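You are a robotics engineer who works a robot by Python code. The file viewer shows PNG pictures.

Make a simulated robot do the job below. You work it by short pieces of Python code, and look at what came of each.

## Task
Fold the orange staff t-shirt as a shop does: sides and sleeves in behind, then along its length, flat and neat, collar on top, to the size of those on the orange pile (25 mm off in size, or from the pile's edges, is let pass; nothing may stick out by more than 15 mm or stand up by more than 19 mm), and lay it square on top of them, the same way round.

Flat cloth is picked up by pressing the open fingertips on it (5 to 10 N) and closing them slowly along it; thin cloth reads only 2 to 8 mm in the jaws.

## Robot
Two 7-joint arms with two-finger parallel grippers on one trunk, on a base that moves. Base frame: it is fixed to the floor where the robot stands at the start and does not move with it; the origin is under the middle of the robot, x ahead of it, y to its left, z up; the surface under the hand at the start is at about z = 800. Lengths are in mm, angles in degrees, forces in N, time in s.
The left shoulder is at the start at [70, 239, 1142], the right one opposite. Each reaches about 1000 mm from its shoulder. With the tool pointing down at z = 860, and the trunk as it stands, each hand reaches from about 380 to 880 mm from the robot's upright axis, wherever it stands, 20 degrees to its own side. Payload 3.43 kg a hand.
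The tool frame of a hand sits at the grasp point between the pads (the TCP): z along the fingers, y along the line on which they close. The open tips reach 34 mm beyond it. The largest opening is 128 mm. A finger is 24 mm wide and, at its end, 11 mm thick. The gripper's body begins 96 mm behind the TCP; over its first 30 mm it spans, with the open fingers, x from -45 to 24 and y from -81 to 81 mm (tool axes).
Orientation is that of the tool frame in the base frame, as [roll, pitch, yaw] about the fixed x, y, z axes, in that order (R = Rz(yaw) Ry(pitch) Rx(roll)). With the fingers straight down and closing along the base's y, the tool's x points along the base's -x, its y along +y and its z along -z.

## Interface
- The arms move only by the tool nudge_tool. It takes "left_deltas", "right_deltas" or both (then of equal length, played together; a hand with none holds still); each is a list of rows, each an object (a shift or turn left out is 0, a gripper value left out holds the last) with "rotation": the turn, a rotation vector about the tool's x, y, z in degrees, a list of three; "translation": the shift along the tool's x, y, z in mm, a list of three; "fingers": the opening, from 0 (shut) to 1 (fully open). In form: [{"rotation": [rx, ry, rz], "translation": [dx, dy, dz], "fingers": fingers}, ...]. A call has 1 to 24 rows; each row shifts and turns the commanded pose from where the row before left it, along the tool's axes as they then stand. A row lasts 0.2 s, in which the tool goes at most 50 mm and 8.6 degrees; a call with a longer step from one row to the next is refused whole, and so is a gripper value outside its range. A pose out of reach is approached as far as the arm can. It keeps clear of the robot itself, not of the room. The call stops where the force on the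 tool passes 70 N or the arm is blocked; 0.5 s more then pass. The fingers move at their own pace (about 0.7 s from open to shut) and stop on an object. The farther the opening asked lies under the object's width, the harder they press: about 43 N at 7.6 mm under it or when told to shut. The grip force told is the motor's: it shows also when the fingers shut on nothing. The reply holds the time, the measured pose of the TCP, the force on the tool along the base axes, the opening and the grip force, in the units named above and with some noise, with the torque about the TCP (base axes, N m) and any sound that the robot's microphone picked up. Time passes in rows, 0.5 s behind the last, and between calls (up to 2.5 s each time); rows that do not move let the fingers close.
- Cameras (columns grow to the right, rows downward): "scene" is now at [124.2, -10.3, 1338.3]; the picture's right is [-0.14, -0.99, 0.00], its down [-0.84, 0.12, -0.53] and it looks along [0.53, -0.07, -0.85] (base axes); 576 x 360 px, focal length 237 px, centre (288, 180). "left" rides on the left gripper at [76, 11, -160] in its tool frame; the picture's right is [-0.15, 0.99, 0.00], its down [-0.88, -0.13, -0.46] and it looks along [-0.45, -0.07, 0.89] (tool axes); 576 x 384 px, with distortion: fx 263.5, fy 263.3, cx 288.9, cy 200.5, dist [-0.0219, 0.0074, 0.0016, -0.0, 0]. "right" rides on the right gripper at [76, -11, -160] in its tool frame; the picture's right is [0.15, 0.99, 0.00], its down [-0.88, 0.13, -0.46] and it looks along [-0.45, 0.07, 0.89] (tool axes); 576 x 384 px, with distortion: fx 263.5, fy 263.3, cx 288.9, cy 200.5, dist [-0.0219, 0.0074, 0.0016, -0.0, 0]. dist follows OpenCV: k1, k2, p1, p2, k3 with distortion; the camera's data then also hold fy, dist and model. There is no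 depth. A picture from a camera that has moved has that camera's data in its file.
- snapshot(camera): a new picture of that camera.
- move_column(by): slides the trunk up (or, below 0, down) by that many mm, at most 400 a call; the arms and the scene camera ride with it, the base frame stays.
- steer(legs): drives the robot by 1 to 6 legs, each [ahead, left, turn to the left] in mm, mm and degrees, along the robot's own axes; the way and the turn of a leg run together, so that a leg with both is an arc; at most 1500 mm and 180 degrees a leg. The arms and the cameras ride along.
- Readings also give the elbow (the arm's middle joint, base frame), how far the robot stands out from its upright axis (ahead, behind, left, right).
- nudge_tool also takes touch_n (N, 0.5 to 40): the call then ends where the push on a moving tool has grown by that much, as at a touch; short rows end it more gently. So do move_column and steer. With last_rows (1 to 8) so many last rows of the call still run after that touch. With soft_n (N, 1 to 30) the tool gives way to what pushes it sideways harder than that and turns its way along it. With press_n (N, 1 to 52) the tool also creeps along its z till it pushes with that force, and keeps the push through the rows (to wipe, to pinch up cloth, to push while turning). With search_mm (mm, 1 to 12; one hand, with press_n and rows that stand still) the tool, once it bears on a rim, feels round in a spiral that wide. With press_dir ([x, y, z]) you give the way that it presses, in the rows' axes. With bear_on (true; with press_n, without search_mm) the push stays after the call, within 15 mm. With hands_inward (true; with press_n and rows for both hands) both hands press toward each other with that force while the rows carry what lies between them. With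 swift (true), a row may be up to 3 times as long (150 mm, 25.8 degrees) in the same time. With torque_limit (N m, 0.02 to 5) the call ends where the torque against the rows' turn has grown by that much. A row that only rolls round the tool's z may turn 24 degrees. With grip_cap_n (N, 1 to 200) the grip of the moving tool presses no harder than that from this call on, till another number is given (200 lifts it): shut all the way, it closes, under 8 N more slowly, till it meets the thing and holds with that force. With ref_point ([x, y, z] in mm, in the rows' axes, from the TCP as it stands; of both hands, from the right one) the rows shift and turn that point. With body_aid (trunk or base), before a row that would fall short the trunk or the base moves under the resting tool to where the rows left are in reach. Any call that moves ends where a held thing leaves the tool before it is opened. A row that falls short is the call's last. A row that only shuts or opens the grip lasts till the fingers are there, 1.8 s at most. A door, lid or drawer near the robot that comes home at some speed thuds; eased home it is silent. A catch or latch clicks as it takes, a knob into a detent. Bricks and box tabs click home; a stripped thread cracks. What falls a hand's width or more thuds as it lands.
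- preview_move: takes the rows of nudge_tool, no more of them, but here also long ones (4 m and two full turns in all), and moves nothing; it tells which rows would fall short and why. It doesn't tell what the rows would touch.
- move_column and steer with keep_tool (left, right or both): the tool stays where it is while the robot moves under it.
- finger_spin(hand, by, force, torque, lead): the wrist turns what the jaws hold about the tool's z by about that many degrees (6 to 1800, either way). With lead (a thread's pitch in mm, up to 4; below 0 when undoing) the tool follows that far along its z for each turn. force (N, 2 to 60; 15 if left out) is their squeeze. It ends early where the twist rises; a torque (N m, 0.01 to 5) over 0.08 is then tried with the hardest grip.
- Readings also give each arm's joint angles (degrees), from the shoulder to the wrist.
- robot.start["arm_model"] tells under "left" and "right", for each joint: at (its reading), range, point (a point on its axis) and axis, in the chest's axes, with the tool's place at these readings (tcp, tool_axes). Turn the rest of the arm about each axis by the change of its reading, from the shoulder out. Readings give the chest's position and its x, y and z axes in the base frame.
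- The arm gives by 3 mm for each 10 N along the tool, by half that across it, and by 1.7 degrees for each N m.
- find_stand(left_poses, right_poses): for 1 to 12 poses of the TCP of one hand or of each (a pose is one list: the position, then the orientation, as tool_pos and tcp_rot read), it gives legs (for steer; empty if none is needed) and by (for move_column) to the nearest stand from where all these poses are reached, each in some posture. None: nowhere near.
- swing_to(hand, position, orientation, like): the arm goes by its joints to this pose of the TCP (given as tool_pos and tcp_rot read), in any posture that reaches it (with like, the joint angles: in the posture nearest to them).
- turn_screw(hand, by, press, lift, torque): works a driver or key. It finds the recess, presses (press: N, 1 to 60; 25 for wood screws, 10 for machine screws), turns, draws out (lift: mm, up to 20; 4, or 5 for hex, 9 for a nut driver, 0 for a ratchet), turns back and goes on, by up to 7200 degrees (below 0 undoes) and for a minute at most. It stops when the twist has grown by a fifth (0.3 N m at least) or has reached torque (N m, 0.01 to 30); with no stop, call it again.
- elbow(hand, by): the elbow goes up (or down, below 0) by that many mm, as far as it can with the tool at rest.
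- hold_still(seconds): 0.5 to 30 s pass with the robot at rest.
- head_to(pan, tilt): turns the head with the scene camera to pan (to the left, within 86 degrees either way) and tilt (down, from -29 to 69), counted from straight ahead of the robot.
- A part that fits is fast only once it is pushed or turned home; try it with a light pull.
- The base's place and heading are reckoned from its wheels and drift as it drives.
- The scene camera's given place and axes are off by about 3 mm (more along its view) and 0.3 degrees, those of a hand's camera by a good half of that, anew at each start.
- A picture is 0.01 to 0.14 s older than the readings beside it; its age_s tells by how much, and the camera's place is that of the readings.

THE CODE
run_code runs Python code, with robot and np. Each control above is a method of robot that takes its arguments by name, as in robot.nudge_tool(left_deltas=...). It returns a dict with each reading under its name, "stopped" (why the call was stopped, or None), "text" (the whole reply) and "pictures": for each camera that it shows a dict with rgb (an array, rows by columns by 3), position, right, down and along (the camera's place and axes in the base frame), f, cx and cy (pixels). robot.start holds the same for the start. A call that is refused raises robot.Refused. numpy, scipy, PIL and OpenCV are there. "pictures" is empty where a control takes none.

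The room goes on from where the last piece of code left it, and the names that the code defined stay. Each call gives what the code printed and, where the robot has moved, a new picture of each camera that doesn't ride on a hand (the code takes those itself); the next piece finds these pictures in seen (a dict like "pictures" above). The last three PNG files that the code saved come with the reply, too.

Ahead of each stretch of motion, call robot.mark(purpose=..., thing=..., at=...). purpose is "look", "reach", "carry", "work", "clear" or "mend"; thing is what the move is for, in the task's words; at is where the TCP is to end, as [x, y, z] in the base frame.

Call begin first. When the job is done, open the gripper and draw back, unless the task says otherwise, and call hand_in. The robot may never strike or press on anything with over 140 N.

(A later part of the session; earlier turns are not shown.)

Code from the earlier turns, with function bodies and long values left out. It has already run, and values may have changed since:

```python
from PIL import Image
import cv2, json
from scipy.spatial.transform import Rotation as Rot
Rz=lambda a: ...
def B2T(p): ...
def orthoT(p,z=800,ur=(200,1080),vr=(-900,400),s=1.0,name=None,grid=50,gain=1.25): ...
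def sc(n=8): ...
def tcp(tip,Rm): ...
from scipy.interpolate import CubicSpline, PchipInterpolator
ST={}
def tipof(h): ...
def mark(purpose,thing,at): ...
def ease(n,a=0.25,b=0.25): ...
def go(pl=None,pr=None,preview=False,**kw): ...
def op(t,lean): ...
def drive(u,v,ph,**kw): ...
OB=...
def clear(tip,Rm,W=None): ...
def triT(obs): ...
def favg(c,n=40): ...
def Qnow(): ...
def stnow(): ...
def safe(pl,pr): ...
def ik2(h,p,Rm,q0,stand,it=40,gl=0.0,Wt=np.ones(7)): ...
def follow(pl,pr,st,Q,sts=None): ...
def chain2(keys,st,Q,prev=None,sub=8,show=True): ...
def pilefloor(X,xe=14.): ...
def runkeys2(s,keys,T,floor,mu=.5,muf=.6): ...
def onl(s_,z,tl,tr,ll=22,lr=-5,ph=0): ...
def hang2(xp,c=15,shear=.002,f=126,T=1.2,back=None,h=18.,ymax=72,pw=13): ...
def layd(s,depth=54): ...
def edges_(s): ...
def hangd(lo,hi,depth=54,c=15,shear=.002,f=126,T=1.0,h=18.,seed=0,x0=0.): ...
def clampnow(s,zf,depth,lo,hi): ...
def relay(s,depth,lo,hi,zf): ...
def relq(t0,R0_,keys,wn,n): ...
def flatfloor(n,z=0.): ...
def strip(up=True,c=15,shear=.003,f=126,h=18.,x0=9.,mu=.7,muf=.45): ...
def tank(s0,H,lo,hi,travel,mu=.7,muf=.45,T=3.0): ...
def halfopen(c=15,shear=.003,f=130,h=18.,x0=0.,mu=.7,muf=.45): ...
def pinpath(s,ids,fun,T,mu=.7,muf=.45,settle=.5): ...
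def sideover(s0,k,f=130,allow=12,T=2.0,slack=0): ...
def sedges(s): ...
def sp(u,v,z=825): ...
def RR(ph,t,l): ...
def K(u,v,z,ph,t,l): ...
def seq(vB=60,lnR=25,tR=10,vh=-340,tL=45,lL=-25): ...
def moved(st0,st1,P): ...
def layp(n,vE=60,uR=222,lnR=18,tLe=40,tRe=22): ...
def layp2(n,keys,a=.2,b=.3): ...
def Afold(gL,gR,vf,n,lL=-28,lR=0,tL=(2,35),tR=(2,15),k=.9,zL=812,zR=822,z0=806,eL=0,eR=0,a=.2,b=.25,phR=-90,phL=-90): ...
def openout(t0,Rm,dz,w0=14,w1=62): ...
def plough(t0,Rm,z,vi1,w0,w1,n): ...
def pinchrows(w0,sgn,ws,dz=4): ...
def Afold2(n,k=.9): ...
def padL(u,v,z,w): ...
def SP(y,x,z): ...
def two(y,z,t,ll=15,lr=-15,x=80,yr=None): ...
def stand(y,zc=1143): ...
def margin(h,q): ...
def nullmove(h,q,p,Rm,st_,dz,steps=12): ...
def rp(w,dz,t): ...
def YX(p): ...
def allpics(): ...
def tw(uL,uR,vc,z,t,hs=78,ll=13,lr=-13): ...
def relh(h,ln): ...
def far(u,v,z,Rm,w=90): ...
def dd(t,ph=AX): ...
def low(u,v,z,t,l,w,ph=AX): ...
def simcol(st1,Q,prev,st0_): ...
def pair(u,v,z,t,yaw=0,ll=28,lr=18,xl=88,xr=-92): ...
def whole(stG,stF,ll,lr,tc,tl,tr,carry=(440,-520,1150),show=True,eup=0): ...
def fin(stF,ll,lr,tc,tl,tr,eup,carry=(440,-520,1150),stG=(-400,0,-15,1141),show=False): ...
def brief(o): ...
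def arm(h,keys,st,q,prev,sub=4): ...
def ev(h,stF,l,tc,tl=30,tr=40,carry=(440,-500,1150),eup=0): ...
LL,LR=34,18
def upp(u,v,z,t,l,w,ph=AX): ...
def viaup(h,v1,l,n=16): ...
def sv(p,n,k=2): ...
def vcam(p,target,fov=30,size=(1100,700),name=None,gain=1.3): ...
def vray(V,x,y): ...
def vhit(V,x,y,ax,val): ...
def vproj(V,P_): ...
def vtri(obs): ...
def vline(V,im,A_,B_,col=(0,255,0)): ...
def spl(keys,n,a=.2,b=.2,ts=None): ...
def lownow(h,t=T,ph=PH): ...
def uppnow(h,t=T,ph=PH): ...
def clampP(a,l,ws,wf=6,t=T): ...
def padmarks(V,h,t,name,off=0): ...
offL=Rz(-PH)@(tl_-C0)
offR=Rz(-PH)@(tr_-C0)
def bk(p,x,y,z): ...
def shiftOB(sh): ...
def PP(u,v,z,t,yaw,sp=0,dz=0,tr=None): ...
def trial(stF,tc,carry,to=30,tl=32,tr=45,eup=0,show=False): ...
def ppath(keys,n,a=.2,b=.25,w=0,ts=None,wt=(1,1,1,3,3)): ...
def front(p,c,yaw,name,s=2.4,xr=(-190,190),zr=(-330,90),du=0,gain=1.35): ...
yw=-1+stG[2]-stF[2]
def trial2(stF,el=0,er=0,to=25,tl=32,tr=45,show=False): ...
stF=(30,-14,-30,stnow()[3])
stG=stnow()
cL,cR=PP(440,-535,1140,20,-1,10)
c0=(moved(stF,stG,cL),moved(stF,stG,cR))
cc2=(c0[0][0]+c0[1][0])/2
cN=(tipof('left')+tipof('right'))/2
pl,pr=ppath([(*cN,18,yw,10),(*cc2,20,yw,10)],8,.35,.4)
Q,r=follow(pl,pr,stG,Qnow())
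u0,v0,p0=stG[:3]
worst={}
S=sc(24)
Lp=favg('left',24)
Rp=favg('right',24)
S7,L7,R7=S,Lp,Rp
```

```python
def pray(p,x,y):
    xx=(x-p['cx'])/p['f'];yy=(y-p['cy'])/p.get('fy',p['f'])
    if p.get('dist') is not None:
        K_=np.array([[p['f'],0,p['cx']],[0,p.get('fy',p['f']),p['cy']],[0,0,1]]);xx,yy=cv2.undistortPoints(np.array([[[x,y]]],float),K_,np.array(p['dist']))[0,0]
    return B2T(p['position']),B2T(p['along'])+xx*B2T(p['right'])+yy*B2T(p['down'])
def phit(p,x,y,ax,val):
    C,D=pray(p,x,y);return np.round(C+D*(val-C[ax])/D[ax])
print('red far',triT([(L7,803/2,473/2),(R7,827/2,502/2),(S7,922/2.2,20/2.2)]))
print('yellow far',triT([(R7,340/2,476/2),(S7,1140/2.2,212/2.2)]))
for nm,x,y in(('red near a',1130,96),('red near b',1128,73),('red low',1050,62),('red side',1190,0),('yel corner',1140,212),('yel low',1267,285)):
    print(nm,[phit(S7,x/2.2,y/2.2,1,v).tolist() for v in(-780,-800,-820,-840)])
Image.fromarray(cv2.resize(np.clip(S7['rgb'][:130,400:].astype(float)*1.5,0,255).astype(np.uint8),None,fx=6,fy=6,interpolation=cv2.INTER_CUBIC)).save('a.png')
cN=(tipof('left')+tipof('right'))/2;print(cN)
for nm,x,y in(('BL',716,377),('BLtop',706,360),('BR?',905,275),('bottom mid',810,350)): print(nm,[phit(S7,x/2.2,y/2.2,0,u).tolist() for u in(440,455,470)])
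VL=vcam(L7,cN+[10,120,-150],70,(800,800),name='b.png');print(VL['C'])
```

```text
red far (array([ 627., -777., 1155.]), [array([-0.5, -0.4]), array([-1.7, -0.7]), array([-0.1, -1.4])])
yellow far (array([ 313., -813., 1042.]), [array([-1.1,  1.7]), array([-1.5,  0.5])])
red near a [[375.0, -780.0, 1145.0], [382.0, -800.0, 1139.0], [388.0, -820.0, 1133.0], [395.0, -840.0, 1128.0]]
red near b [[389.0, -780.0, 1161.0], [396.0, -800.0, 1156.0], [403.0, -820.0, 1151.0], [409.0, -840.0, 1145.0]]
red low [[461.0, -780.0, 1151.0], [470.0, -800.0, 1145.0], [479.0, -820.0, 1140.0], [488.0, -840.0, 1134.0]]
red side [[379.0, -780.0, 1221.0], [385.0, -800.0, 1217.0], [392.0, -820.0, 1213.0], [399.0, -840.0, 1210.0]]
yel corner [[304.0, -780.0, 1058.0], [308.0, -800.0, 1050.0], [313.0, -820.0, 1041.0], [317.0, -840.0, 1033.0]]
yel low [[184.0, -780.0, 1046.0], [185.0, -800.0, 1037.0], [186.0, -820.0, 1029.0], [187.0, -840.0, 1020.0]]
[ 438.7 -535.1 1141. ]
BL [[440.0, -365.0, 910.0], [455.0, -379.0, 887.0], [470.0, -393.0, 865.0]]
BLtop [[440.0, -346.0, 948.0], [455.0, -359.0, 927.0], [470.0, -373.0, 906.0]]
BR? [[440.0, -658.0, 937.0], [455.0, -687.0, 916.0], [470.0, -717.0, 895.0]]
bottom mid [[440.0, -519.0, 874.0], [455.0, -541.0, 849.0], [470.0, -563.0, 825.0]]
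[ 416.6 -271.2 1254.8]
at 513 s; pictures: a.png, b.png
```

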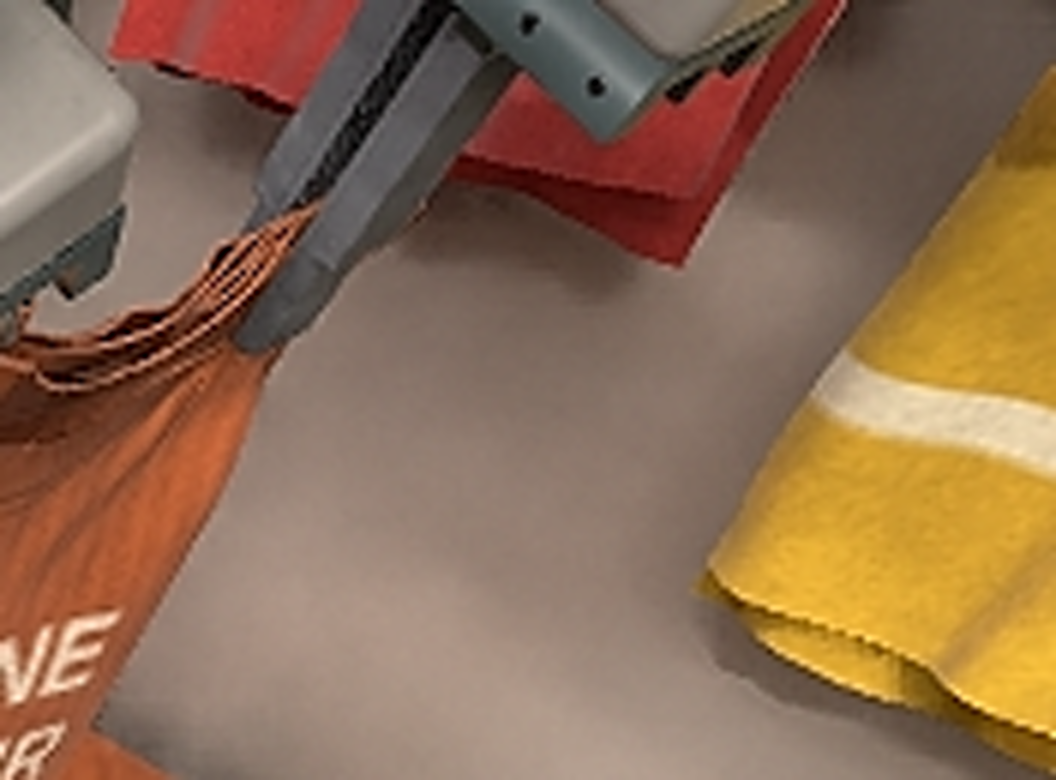

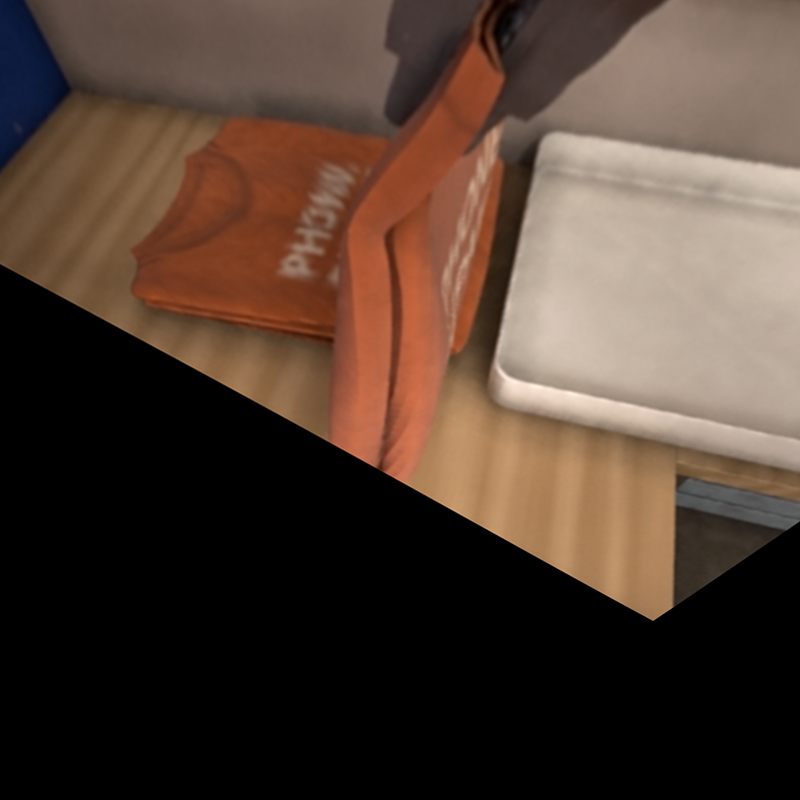

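```python
OB['red']=([385,-850,1150],[630,-777,1282]);OB['red2']=([388,-860,1125],[630,-820,1282]);OB['yellow']=([36,-830,1030],[315,-772,1282]);OB['rail']=([10,-880,1255],[680,-790,1290]);OB['wall']=([-1000,-1000,0],[1020,-868,2500]);OB['tray']=([10,-865,800],[395,-525,849]);OB['shelf']=([678,-880,1247],[1020,212,1271])
def RX(a): return Rot.from_euler('x',a,degrees=True).as_matrix()
def PQ(u,v,z,t,yaw=0,ro=0,sp=10,dl=0):
    c=np.array([u,v,z],float);R_=Rz(yaw)@RX(-ro)
    return (c+R_@(offL+[0,sp/2,0]),R_@op(t,LL)),(c+R_@(offR-[0,sp/2,0]),R_@op(t,LR+dl))
def qpath(keys,n,a=.2,b=.25,w=0,ts=None):
    Kk=np.array([list(k)+[0,0,10,0][len(k)-4:] for k in keys],float)
    if ts is None:
        d=np.linalg.norm(np.diff(Kk[:,:6]*(1,1,1,3,3,3),axis=0),axis=1)+1e-3;ts=np.r_[0,np.cumsum(d)]/d.sum()
    Z=PchipInterpolator(ts,Kk)(np.clip(ease(n,a,b),0,1));ws=w if isinstance(w,(list,np.ndarray)) else [w]*n
    Ps=[PQ(*k) for k in Z]
    return [(*p[0],ws[i]) for i,p in enumerate(Ps)],[(*p[1],ws[i]) for i,p in enumerate(Ps)]
for to in(20,35):
    keys=[('over',*PQ(415,-679,1125,to,-4.5,6)),('a',*PQ(480,-684,1060,to,-4.5,6)),('mid',*PQ(555,-690,985,(to+30)/2,-4.5,6)),('b',*PQ(625,-695,915,30,-3,4)),('down',*PQ(683,-697,860,32)),('out',*PQ(775,-697,875,45))]
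    chain2(keys,stnow(),Qnow(),sub=6);print()
```

```text
over err=0 L=[106, -7, -83, 86, 69, -71, 30] eL=[525, -118, 1266] cL={} R=[114, 57, -91, 93, -103, 93, -81] eR=[10, -669, 1250] cR={'elbow-yellow': 41, 'grip-red': 2, 'upper-yellow': 44, 'grip-yellow': 18, 'grip-rail': 30, 'grip-red2': 37} gg=67 ad=253
a err=0 L=[100, -3, -87, 83, 65, -64, 25] eL=[553, -102, 1219] cL={} R=[107, 51, -93, 87, -107, 86, -79] eR=[62, -666, 1230] cR={'grip-red': 2, 'grip-yellow': 16, 'elbow-yellow': 38, 'upper-yellow': 41, 'grip-rail': 28, 'grip-red2': 36, 'wrist-red': 38} gg=68 ad=255
mid err=0 L=[94, -1, -93, 79, 57, -57, 21] eL=[567, -93, 1171] cL={} R=[99, 46, -94, 81, -113, 74, -75] eR=[110, -660, 1193] cR={'grip-red': 8, 'wrist-red': 33, 'grip-yellow': 44, 'elbow-yellow': 41, 'upper-yellow': 44, 'grip-rail': 40} gg=68 ad=255
b err=0 L=[89, -2, -98, 69, 52, -52, 17] eL=[563, -99, 1133] cL={} R=[91, 39, -93, 68, -114, 61, -77] eR=[161, -643, 1149] cR={'grip-red': 11, 'wrist-red': 31} gg=68 ad=255
down err=0 L=[86, -6, -100, 55, 55, -49, 9] eL=[544, -121, 1108] cL={} R=[84, 29, -90, 47, -106, 51, -91] eR=[225, -603, 1108] cR={'grip-red': 32, 'fore-red': 44} gg=68 ad=249
out err=0 L=[85, -8, -104, 42, 48, -41, 3] eL=[532, -133, 1101] cL={} R=[82, 11, -79, 12, -95, 37, -116] eR=[319, -511, 1094] cR={} gg=68 ad=223

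over err=0 L=[110, -10, -89, 90, 59, -75, 35] eL=[502, -131, 1288] cL={} R=[111, 66, -87, 103, -107, 80, -75] eR=[-48, -676, 1218] cR={'elbow-yellow': 41, 'upper-yellow': 44, 'grip-red': 2, 'grip-yellow': 16, 'wrist-yellow': 40, 'grip-rail': 34, 'grip-red2': 38} gg=67 ad=253
a err=0 L=[104, -6, -95, 88, 53, -68, 33] eL=[534, -117, 1242] cL={} R=[104, 60, -90, 98, -113, 73, -71] eR=[2, -679, 1203] cR={'grip-red': 2, 'grip-yellow': 12, 'wrist-yellow': 39, 'grip-rail': 31, 'grip-red2': 36, 'elbow-yellow': 34, 'upper-yellow': 37, 'wrist-red': 41} gg=68 ad=255
mid err=0 L=[96, -3, -98, 82, 50, -58, 28] eL=[560, -100, 1187] cL={} R=[97, 50, -93, 87, -117, 67, -70] eR=[80, -670, 1181] cR={'grip-red': 9, 'wrist-red': 34, 'grip-yellow': 25, 'elbow-yellow': 29, 'upper-yellow': 32, 'grip-rail': 44} gg=68 ad=255
b err=0 L=[91, -3, -101, 69, 54, -50, 19] eL=[562, -101, 1144] cL={} R=[91, 39, -94, 68, -114, 60, -77] eR=[161, -643, 1150] cR={'grip-red': 11, 'wrist-red': 32, 'elbow-yellow': 40, 'upper-yellow': 43} gg=68 ad=255
down err=0 L=[87, -6, -103, 55, 57, -47, 11] eL=[544, -123, 1117] cL={} R=[85, 29, -90, 47, -106, 51, -91] eR=[225, -604, 1109] cR={'grip-red': 32, 'fore-red': 44} gg=68 ad=249
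out err=0 L=[86, -9, -107, 42, 50, -40, 5] eL=[532, -135, 1107] cL={} R=[82, 11, -79, 12, -94, 37, -116] eR=[319, -511, 1094] cR={} gg=68 ad=223
at 513 s; pictures: none, as the robot has not moved
```

```python
cN=(tipof('left')+tipof('right'))/2
pl,pr=qpath([(*cN,20,-1.4,0),(416,-648,1141,25,-4.5,6)],10,.35,.45)
print(follow(pl,pr,stnow(),Qnow())[1])
if safe(pl,pr):
    mark('carry','folded orange t-shirt, onto the orange pile',tcp(*pr[-1][:2]));go(pl,pr)
    S=sc(30);Lp=favg('left',24);Rp=favg('right',24);S8,L8,R8=S,Lp,Rp
    VS=vcam(S,(440,-660,970),40,(1000,900),name='a.png',gain=1.6);sv(Lp,'b.png');sv(Rp,'c.png')
```

```text
{'err': 0, 'L': [109, -4, -84, 93, 67, -74, 33], 'eL': [532, -99, 1287], 'cL': {}, 'R': [115, 59, -89, 100, -103, 92, -75], 'eR': [-4, -670, 1251], 'cR': {'elbow-yellow': 42, 'grip-red': 26}, 'gg': 68, 'ad': 255}
max step {'left_deltas': (np.float64(15.9), np.float64(1.2)), 'right_deltas': (np.float64(15.8), np.float64(1.2))}
every row is in reach
max step {'left_deltas': (np.float64(15.9), np.float64(1.2)), 'right_deltas': (np.float64(15.8), np.float64(1.2))}
t 515.9 stopped None
left tip [ 425.2 -557.3 1130.1] z [ 0.3 -0.7 -0.7] y [ 0.9 -0.   0.4] F [ 0.6 -2.4 -2.1] w 7.4 g 33.1 q [109  -4 -83  94  67 -74  34] elb [ 533.  -97. 1287.]
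right tip [ 409.3 -740.1 1149. ] z [ 0.4 -0.4 -0.8] y [ 0.9 -0.   0.4] F [0.1 3.2 0.6] w 7.0 g 29.6 q [ 114   59  -87  101 -103   93  -74] elb [  -2. -671. 1248.]
base [39.7, -8.1, -23.9] chest [42.8, -12.9, 1142.6]
  > left joints allow a turn about the tool's z of: [210.0, -170.0]
  > right joints allow a turn about the tool's z of: [250.0, -100.0]
  > stops so far: 1
at 516 s; pictures: scene, a.png, b.png, c.png
```

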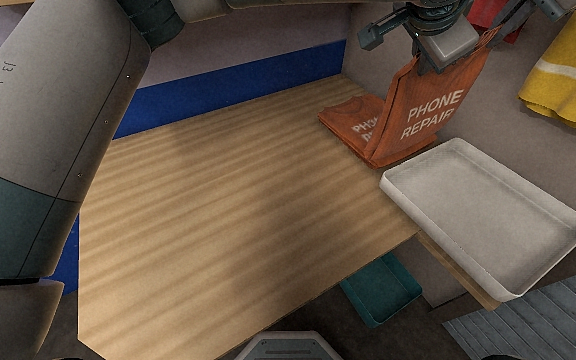

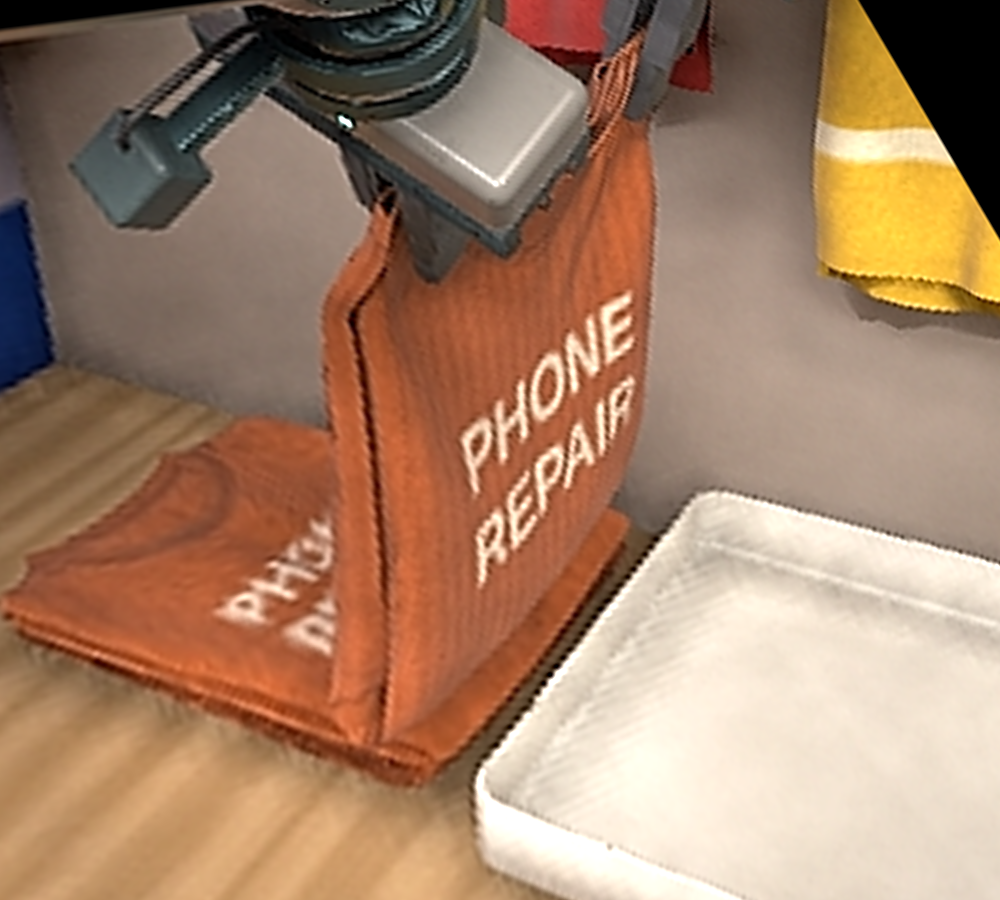

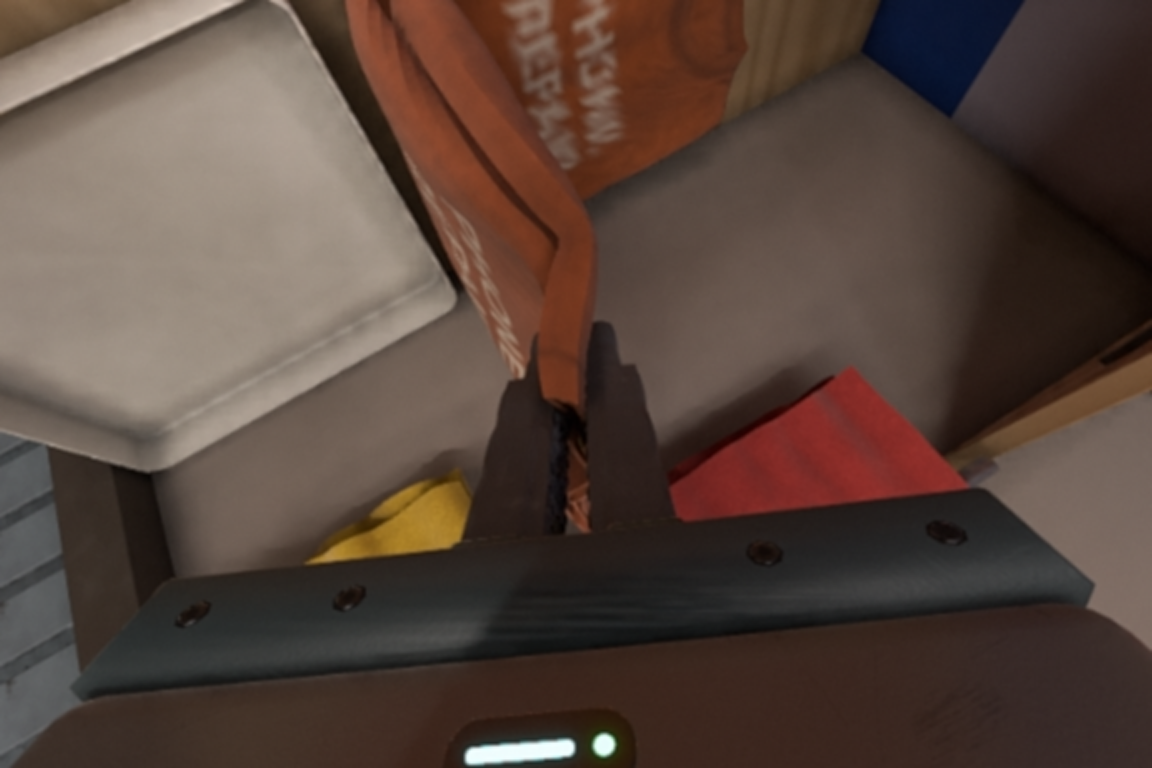

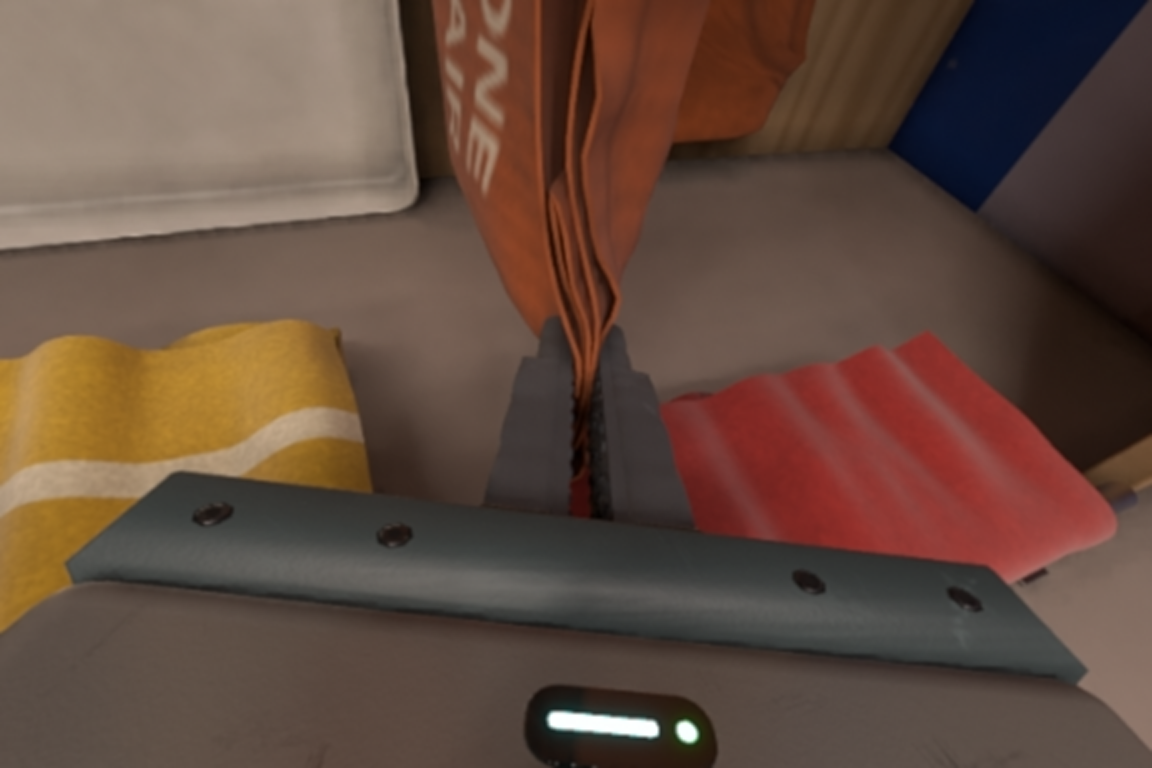

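```python
for nm,x,y in(('BL',372,748),('BL hem side',335,715),('BR sil',612,505),('bottom mid',520,635)): print(nm,[np.round(vhit(VS,x,y,2,z)).tolist() for z in(845,852,859,866,880)])
print('pile NL',np.round(vhit(VS,430,762,2,835)),'NR',np.round(vhit(VS,628,518,2,835)))
# epipolar check of the crease with the left camera
for (x,y) in((383,2),(420,60),(470,135),(555,240)):
    C,D=pray(L8,x/2,y/2);best=None
    cre=np.array([(380,745),(386,690),(388,620),(383,540),(375,460),(365,390),(355,330),(356,305),(375,285)],float);cre=np.array([cre[i]*(1-f)+cre[i+1]*f for i in range(len(cre)-1) for f in np.linspace(0,1,20)])
    for s_ in np.arange(120,460,1.):
        P_=C+D/np.linalg.norm(D)*s_;e=np.linalg.norm(cre-vproj(VS,P_),axis=1).min()
        if best is None or e<best[0]: best=(round(e,1),np.round(P_))
    print((x,y),best)
print('text',triT([(R8,492/2,163/2),(S8,464,91)]))
print('red',triT([(R8,930/2,332/2),(L8,853/2,368/2),(R7,827/2,502/2)]))
```

```text
BL [[456.0, -542.0, 845.0], [452.0, -536.0, 852.0], [448.0, -529.0, 859.0], [443.0, -523.0, 866.0], [435.0, -510.0, 880.0]]
BL hem side [[488.0, -555.0, 845.0], [483.0, -548.0, 852.0], [478.0, -542.0, 859.0], [473.0, -535.0, 866.0], [464.0, -522.0, 880.0]]
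BR sil [[435.0, -818.0, 845.0], [431.0, -808.0, 852.0], [427.0, -798.0, 859.0], [423.0, -788.0, 866.0], [415.0, -767.0, 880.0]]
bottom mid [[428.0, -663.0, 845.0], [425.0, -655.0, 852.0], [421.0, -647.0, 859.0], [417.0, -639.0, 866.0], [409.0, -623.0, 880.0]]
pile NL [ 429. -556.  835.] NR [ 425. -822.  835.]
(383, 2) (np.float64(0.6), array([ 440., -535.,  908.]))
(420, 60) (np.float64(0.6), array([ 437., -533.,  967.]))
(470, 135) (np.float64(0.1), array([ 433., -524., 1038.]))
(555, 240) (np.float64(0.6), array([ 434., -517., 1110.]))
text (array([ 396., -720., 1045.]), [array([-6.9,  2.7]), array([-2.9, -1.1])])
red (array([ 633., -782., 1155.]), [array([ 0.8, -0.1]), array([-0.4, -0.4]), array([-0.2,  0.5])])
at 516 s; pictures: none, as the robot has not moved
```

```python
cN=(tipof('left')+tipof('right'))/2
keys=[(*cN,25,-4.5,6),(407,-668,1135,26,-4.5,6),(405,-676,1124,27,-4.5,6),(422,-677,1106,27,-4.5,6),(480,-682,1052,28,-4.5,6),(543,-687,995,29,-4.2,5.6)]
ts=[0,.17,.28,.42,.7,1]
pl,pr=qpath(keys,22,.12,.2,ts=ts)
print(follow(pl,pr,stnow(),Qnow())[1])
if safe(pl,pr):
    mark('carry','folded orange t-shirt, onto the orange pile',tcp(*pr[-1][:2]));go(pl,pr)
    S=sc(30);Lp=favg('left',24);Rp=favg('right',24);S9,L9,R9=S,Lp,Rp
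    VS=vcam(S,(500,-680,900),36,(1000,800),name='a.png',gain=1.6);sv(Lp,'b.png');orthoT(S,850,(340,840),(-900,-460),2.0,'c.png',gain=1.7)
```

```text
{'err': 0, 'L': [96, -2, -95, 82, 54, -60, 26], 'eL': [562, -98, 1188], 'cL': {}, 'R': [98, 50, -92, 86, -114, 72, -73], 'eR': [82, -668, 1187], 'cR': {'grip-red': 2, 'elbow-yellow': 32, 'grip-yellow': 17, 'grip-rail': 33, 'wrist-yellow': 42, 'grip-red2': 40, 'upper-yellow': 35, 'wrist-red': 35}, 'gg': 68, 'ad': 255}
max step {'left_deltas': (np.float64(15.7), np.float64(0.5)), 'right_deltas': (np.float64(15.7), np.float64(0.5))}
every row is in reach
max step {'left_deltas': (np.float64(15.7), np.float64(0.5)), 'right_deltas': (np.float64(15.7), np.float64(0.5))}
t 521.0 stopped None
left tip [ 550.5 -595.   986.7] z [ 0.3 -0.7 -0.7] y [ 0.9 -0.   0.5] F [ 0.2 -2.3 -2.2] w 7.4 g 32.6 q [ 97  -2 -95  84  54 -60  27] elb [ 563.  -94. 1192.]
right tip [ 535.5 -779.4 1004.3] z [ 0.4 -0.4 -0.8] y [ 0.9 -0.   0.5] F [-0.2  2.6  1.8] w 7.0 g 28.8 q [  99   50  -92   88 -115   73  -72] elb [  80. -670. 1189.]
base [39.7, -8.1, -23.9] chest [43.6, -12.9, 1142.2]
  > left joints allow a turn about the tool's z of: [210.0, -190.0]
  > right joints allow a turn about the tool's z of: [280.0, -100.0]
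  > stops so far: 1
at 521 s; pictures: scene, a.png, b.png, c.png
```

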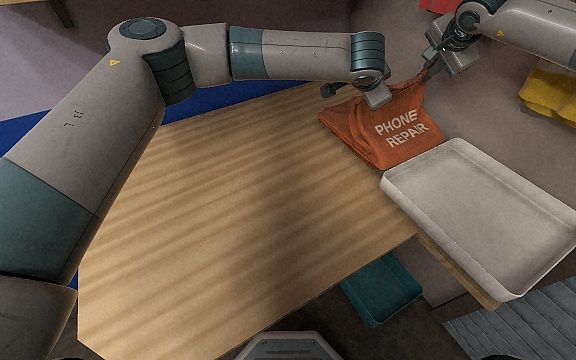

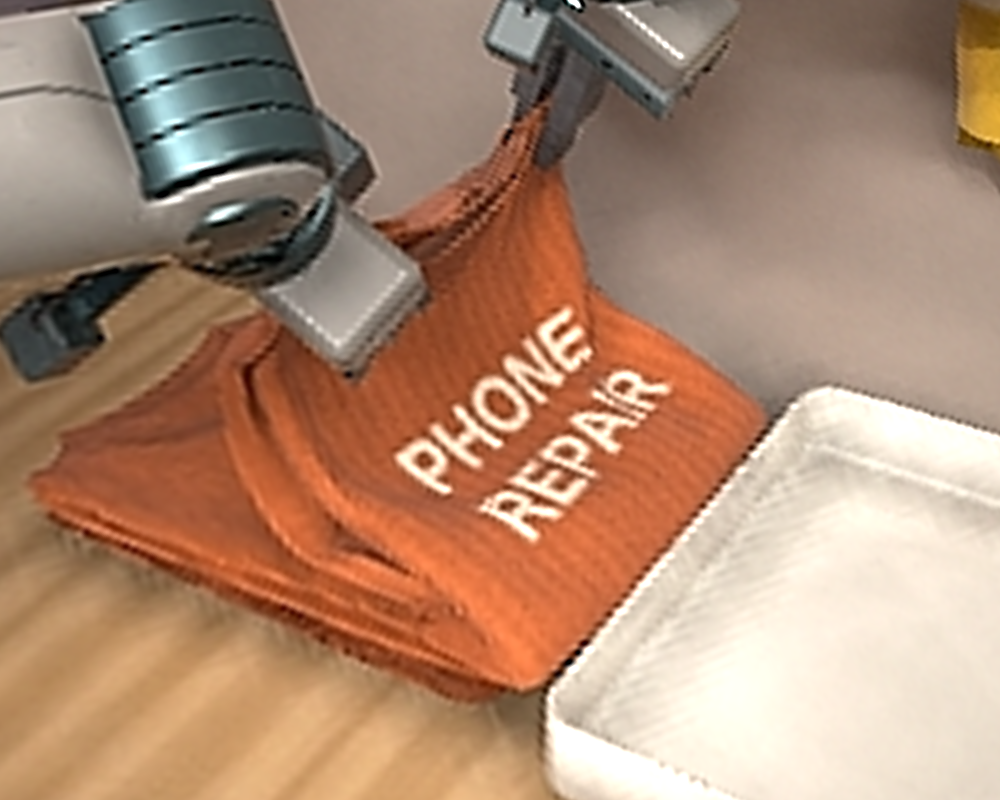

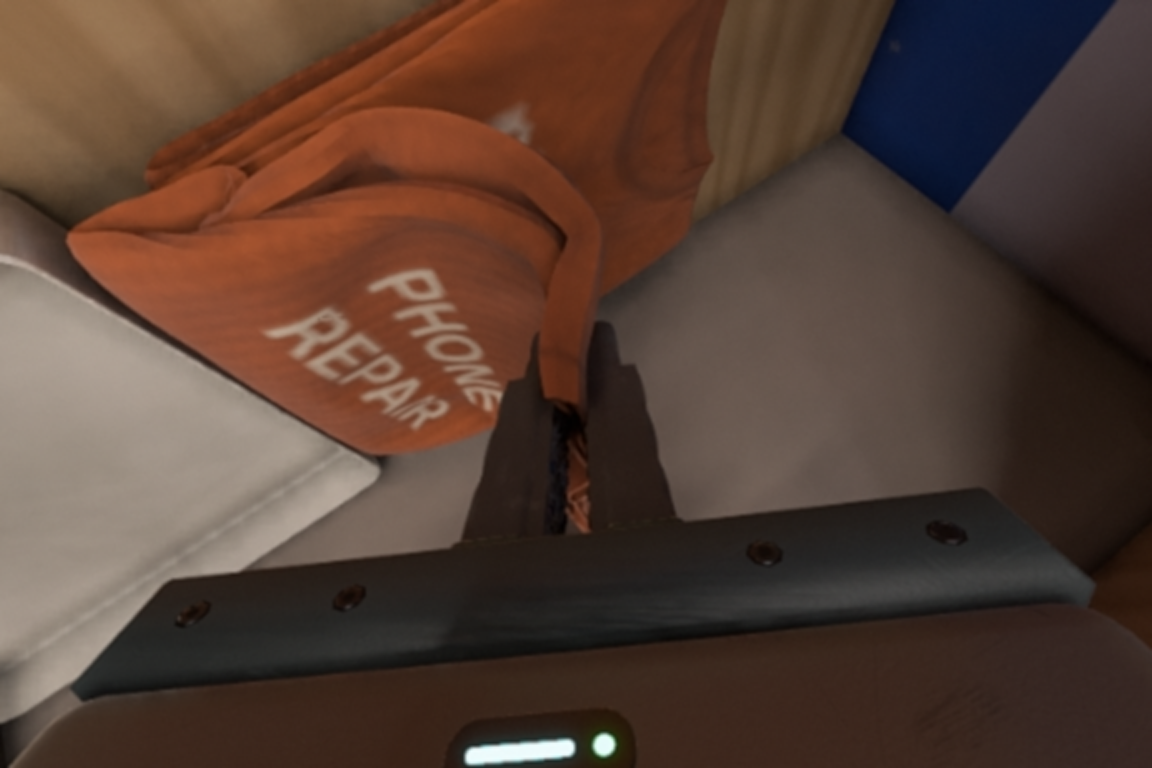

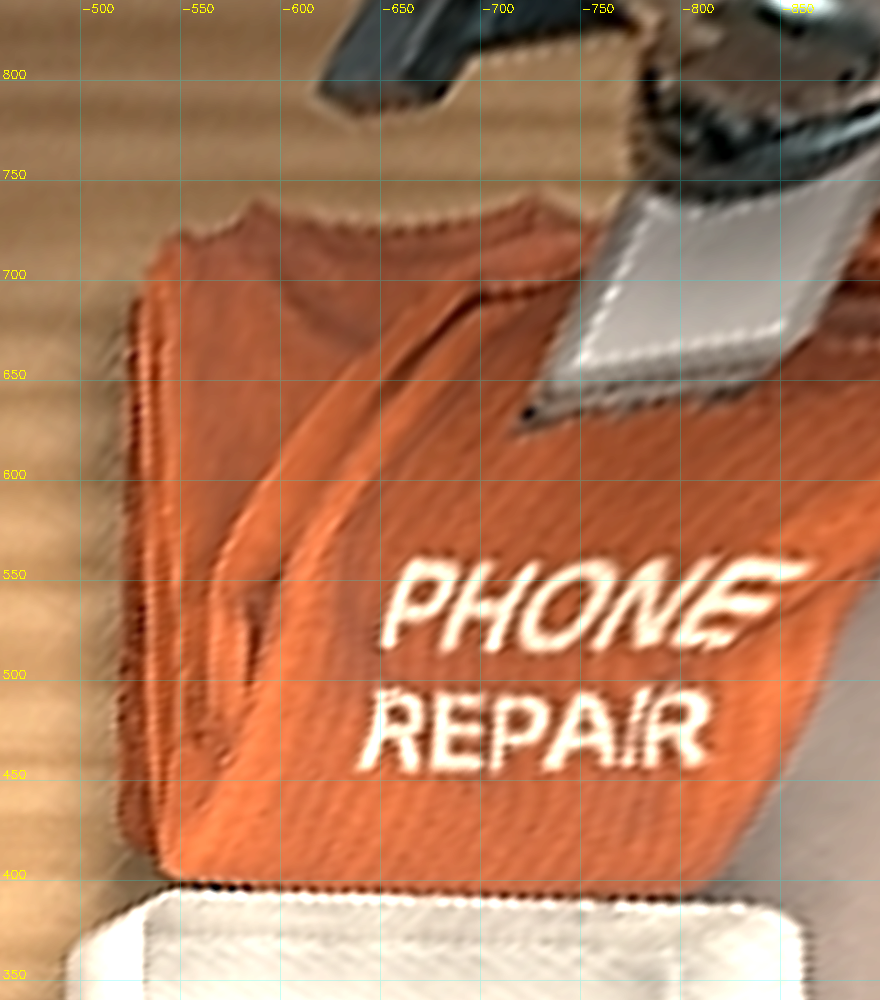

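```python
cN=(tipof('left')+tipof('right'))/2
keys=[(*cN,29,-4.2,5.6),(590,-690,985,28,-3.3,4.4),(626,-693,957,27,-2.3,3),(649,-695,927,26,-1.3,1.7)]
pl,pr=qpath(keys,14,.2,.3)
print(follow(pl,pr,stnow(),Qnow())[1])
if safe(pl,pr):
    mark('carry','folded orange t-shirt, onto the orange pile',tcp(*pr[-1][:2]));go(pl,pr)
    S=sc(30);Lp=favg('left',24);Rp=favg('right',24);S10,L10,R10=S,Lp,Rp
    VS=vcam(S,(540,-680,870),34,(1000,800),name='a.png',gain=1.6);sv(Lp,'b.png');orthoT(S,858,(340,840),(-900,-460),2.0,'c.png',gain=1.7)
```

```text
{'err': 0, 'L': [91, -3, -97, 62, 63, -52, 9], 'eL': [558, -106, 1149], 'cL': {}, 'R': [91, 32, -91, 55, -107, 64, -88], 'eR': [206, -618, 1153], 'cR': {'grip-red': 4, 'wrist-red': 22, 'elbow-yellow': 39, 'upper-yellow': 42, 'grip-red2': 40, 'fore-red': 34}, 'gg': 68, 'ad': 252}
max step {'left_deltas': (np.float64(11.3), np.float64(0.6)), 'right_deltas': (np.float64(12.6), np.float64(0.6))}
every row is in reach
max step {'left_deltas': (np.float64(11.3), np.float64(0.6)), 'right_deltas': (np.float64(12.6), np.float64(0.6))}
t 524.2 stopped None
left tip [ 653.  -602.5  925.4] z [ 0.3 -0.6 -0.7] y [ 0.9 -0.   0.4] F [-0.4 -2.4 -1.3] w 7.4 g 32.6 q [ 91  -3 -95  64  61 -53  10] elb [ 561. -102. 1149.]
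right tip [ 646.8 -787.   929.9] z [ 0.4 -0.3 -0.8] y [ 0.9 -0.   0.4] F [-1.2  2.   1.9] w 7.0 g 29.4 q [  92   33  -92   58 -108   64  -86] elb [ 199. -624. 1158.]
base [39.7, -8.1, -23.9] chest [44.3, -12.8, 1143.7]
  > left joints allow a turn about the tool's z of: [190.0, -200.0]
  > right joints allow a turn about the tool's z of: [270.0, -80.0]
  > stops so far: 1
at 524 s; pictures: scene, a.png, b.png, c.png
```

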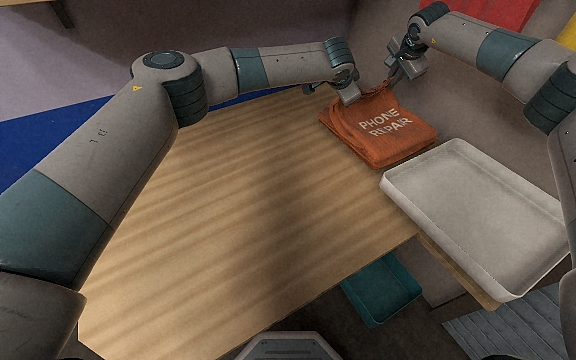

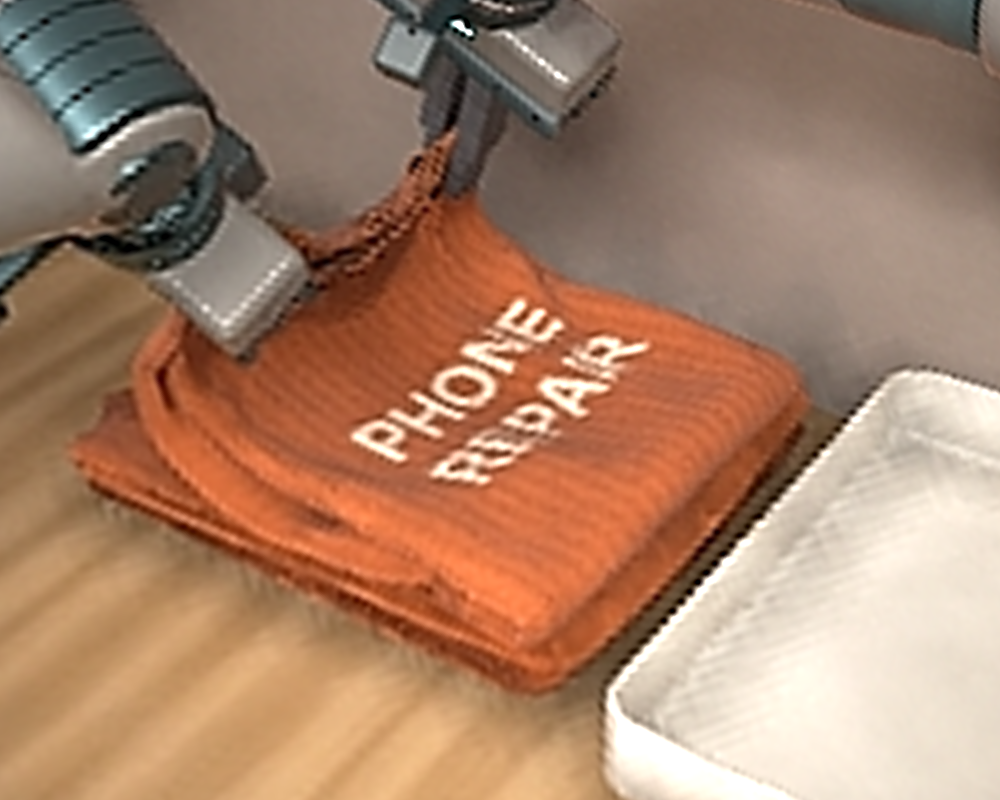

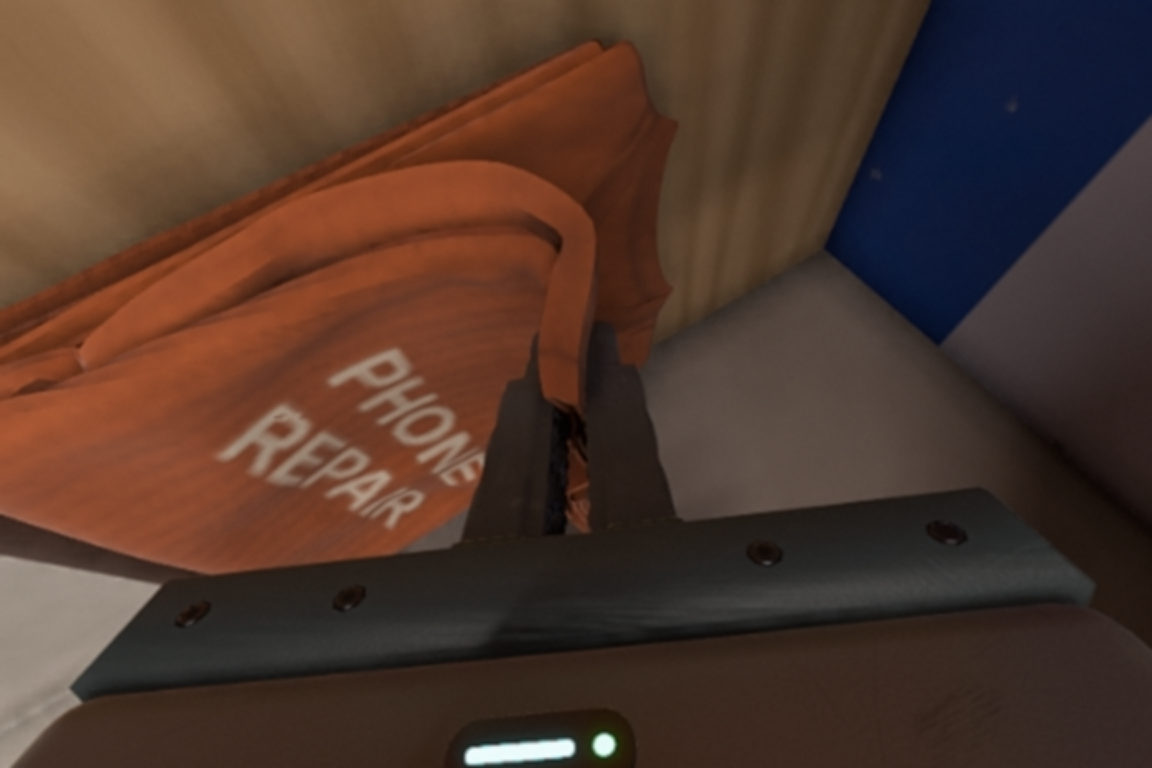

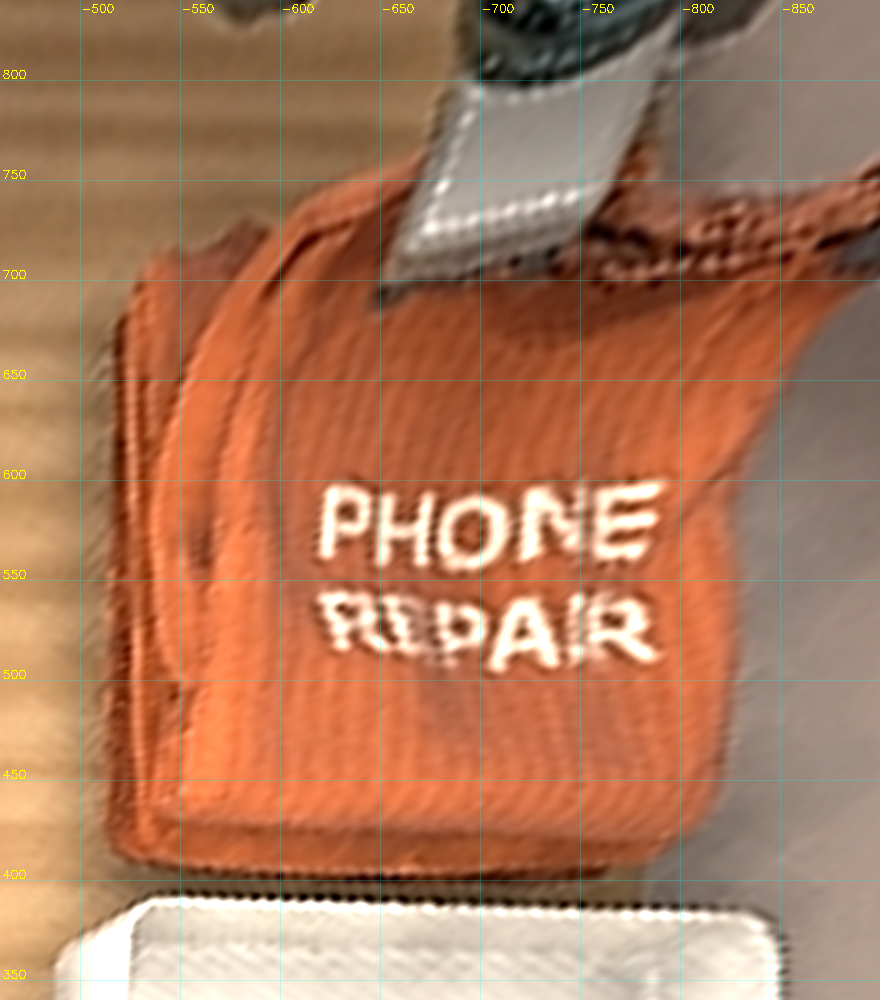

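```python
cN=(tipof('left')+tipof('right'))/2
keys=[(*cN,26,-1.3,1.7),(668,-697,898,26,-.5,.7),(681,-698,868,26,0,0)]
pl,pr=qpath(keys,9,.2,.4)
print(follow(pl,pr,stnow(),Qnow())[1])
if safe(pl,pr):
    mark('carry','folded orange t-shirt, onto the orange pile',tcp(*pr[-1][:2]));go(pl,pr)
    S=sc(30);Lp=favg('left',24);Rp=favg('right',24);S11,L11,R11=S,Lp,Rp
    VL=vcam(Lp,(660,-640,865),80,(1100,800),name='b.png',gain=1.6);VR=vcam(Rp,(660,-780,870),80,(1100,800),name='a.png',gain=1.6);orthoT(S,858,(340,840),(-900,-460),2.0,'c.png',gain=1.7)
```

```text
{'err': 0, 'L': [86, -6, -97, 52, 63, -49, 3], 'eL': [544, -121, 1112], 'cL': {}, 'R': [86, 24, -90, 38, -103, 58, -98], 'eR': [254, -582, 1119], 'cR': {'grip-red': 16, 'wrist-red': 27, 'fore-red': 29}, 'gg': 68, 'ad': 243}
max step {'left_deltas': (np.float64(9.0), np.float64(0.4)), 'right_deltas': (np.float64(10.0), np.float64(0.4))}
every row is in reach
max step {'left_deltas': (np.float64(9.0), np.float64(0.4)), 'right_deltas': (np.float64(10.0), np.float64(0.4))}
t 526.8 stopped None
left tip [ 682.1 -605.5  868.8] z [ 0.4 -0.6 -0.7] y [ 0.9 -0.   0.4] F [-0.4 -2.6  0.8] w 7.4 g 33.3 q [ 87  -5 -97  55  62 -49   4] elb [ 549. -116. 1116.]
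right tip [ 679.7 -790.8  869.5] z [ 0.4 -0.3 -0.8] y [0.9 0.  0.4] F [-0.7  2.3  5.2] w 7.0 g 28.7 q [  87   26  -90   42 -105   58  -95] elb [ 245. -591. 1123.]
base [39.7, -8.1, -23.9] chest [43.9, -12.3, 1143.0]
  > left joints allow a turn about the tool's z of: [180.0, -200.0]
  > right joints allow a turn about the tool's z of: [270.0, -70.0]
  > stops so far: 1
at 527 s; pictures: scene, b.png, a.png, c.png
```

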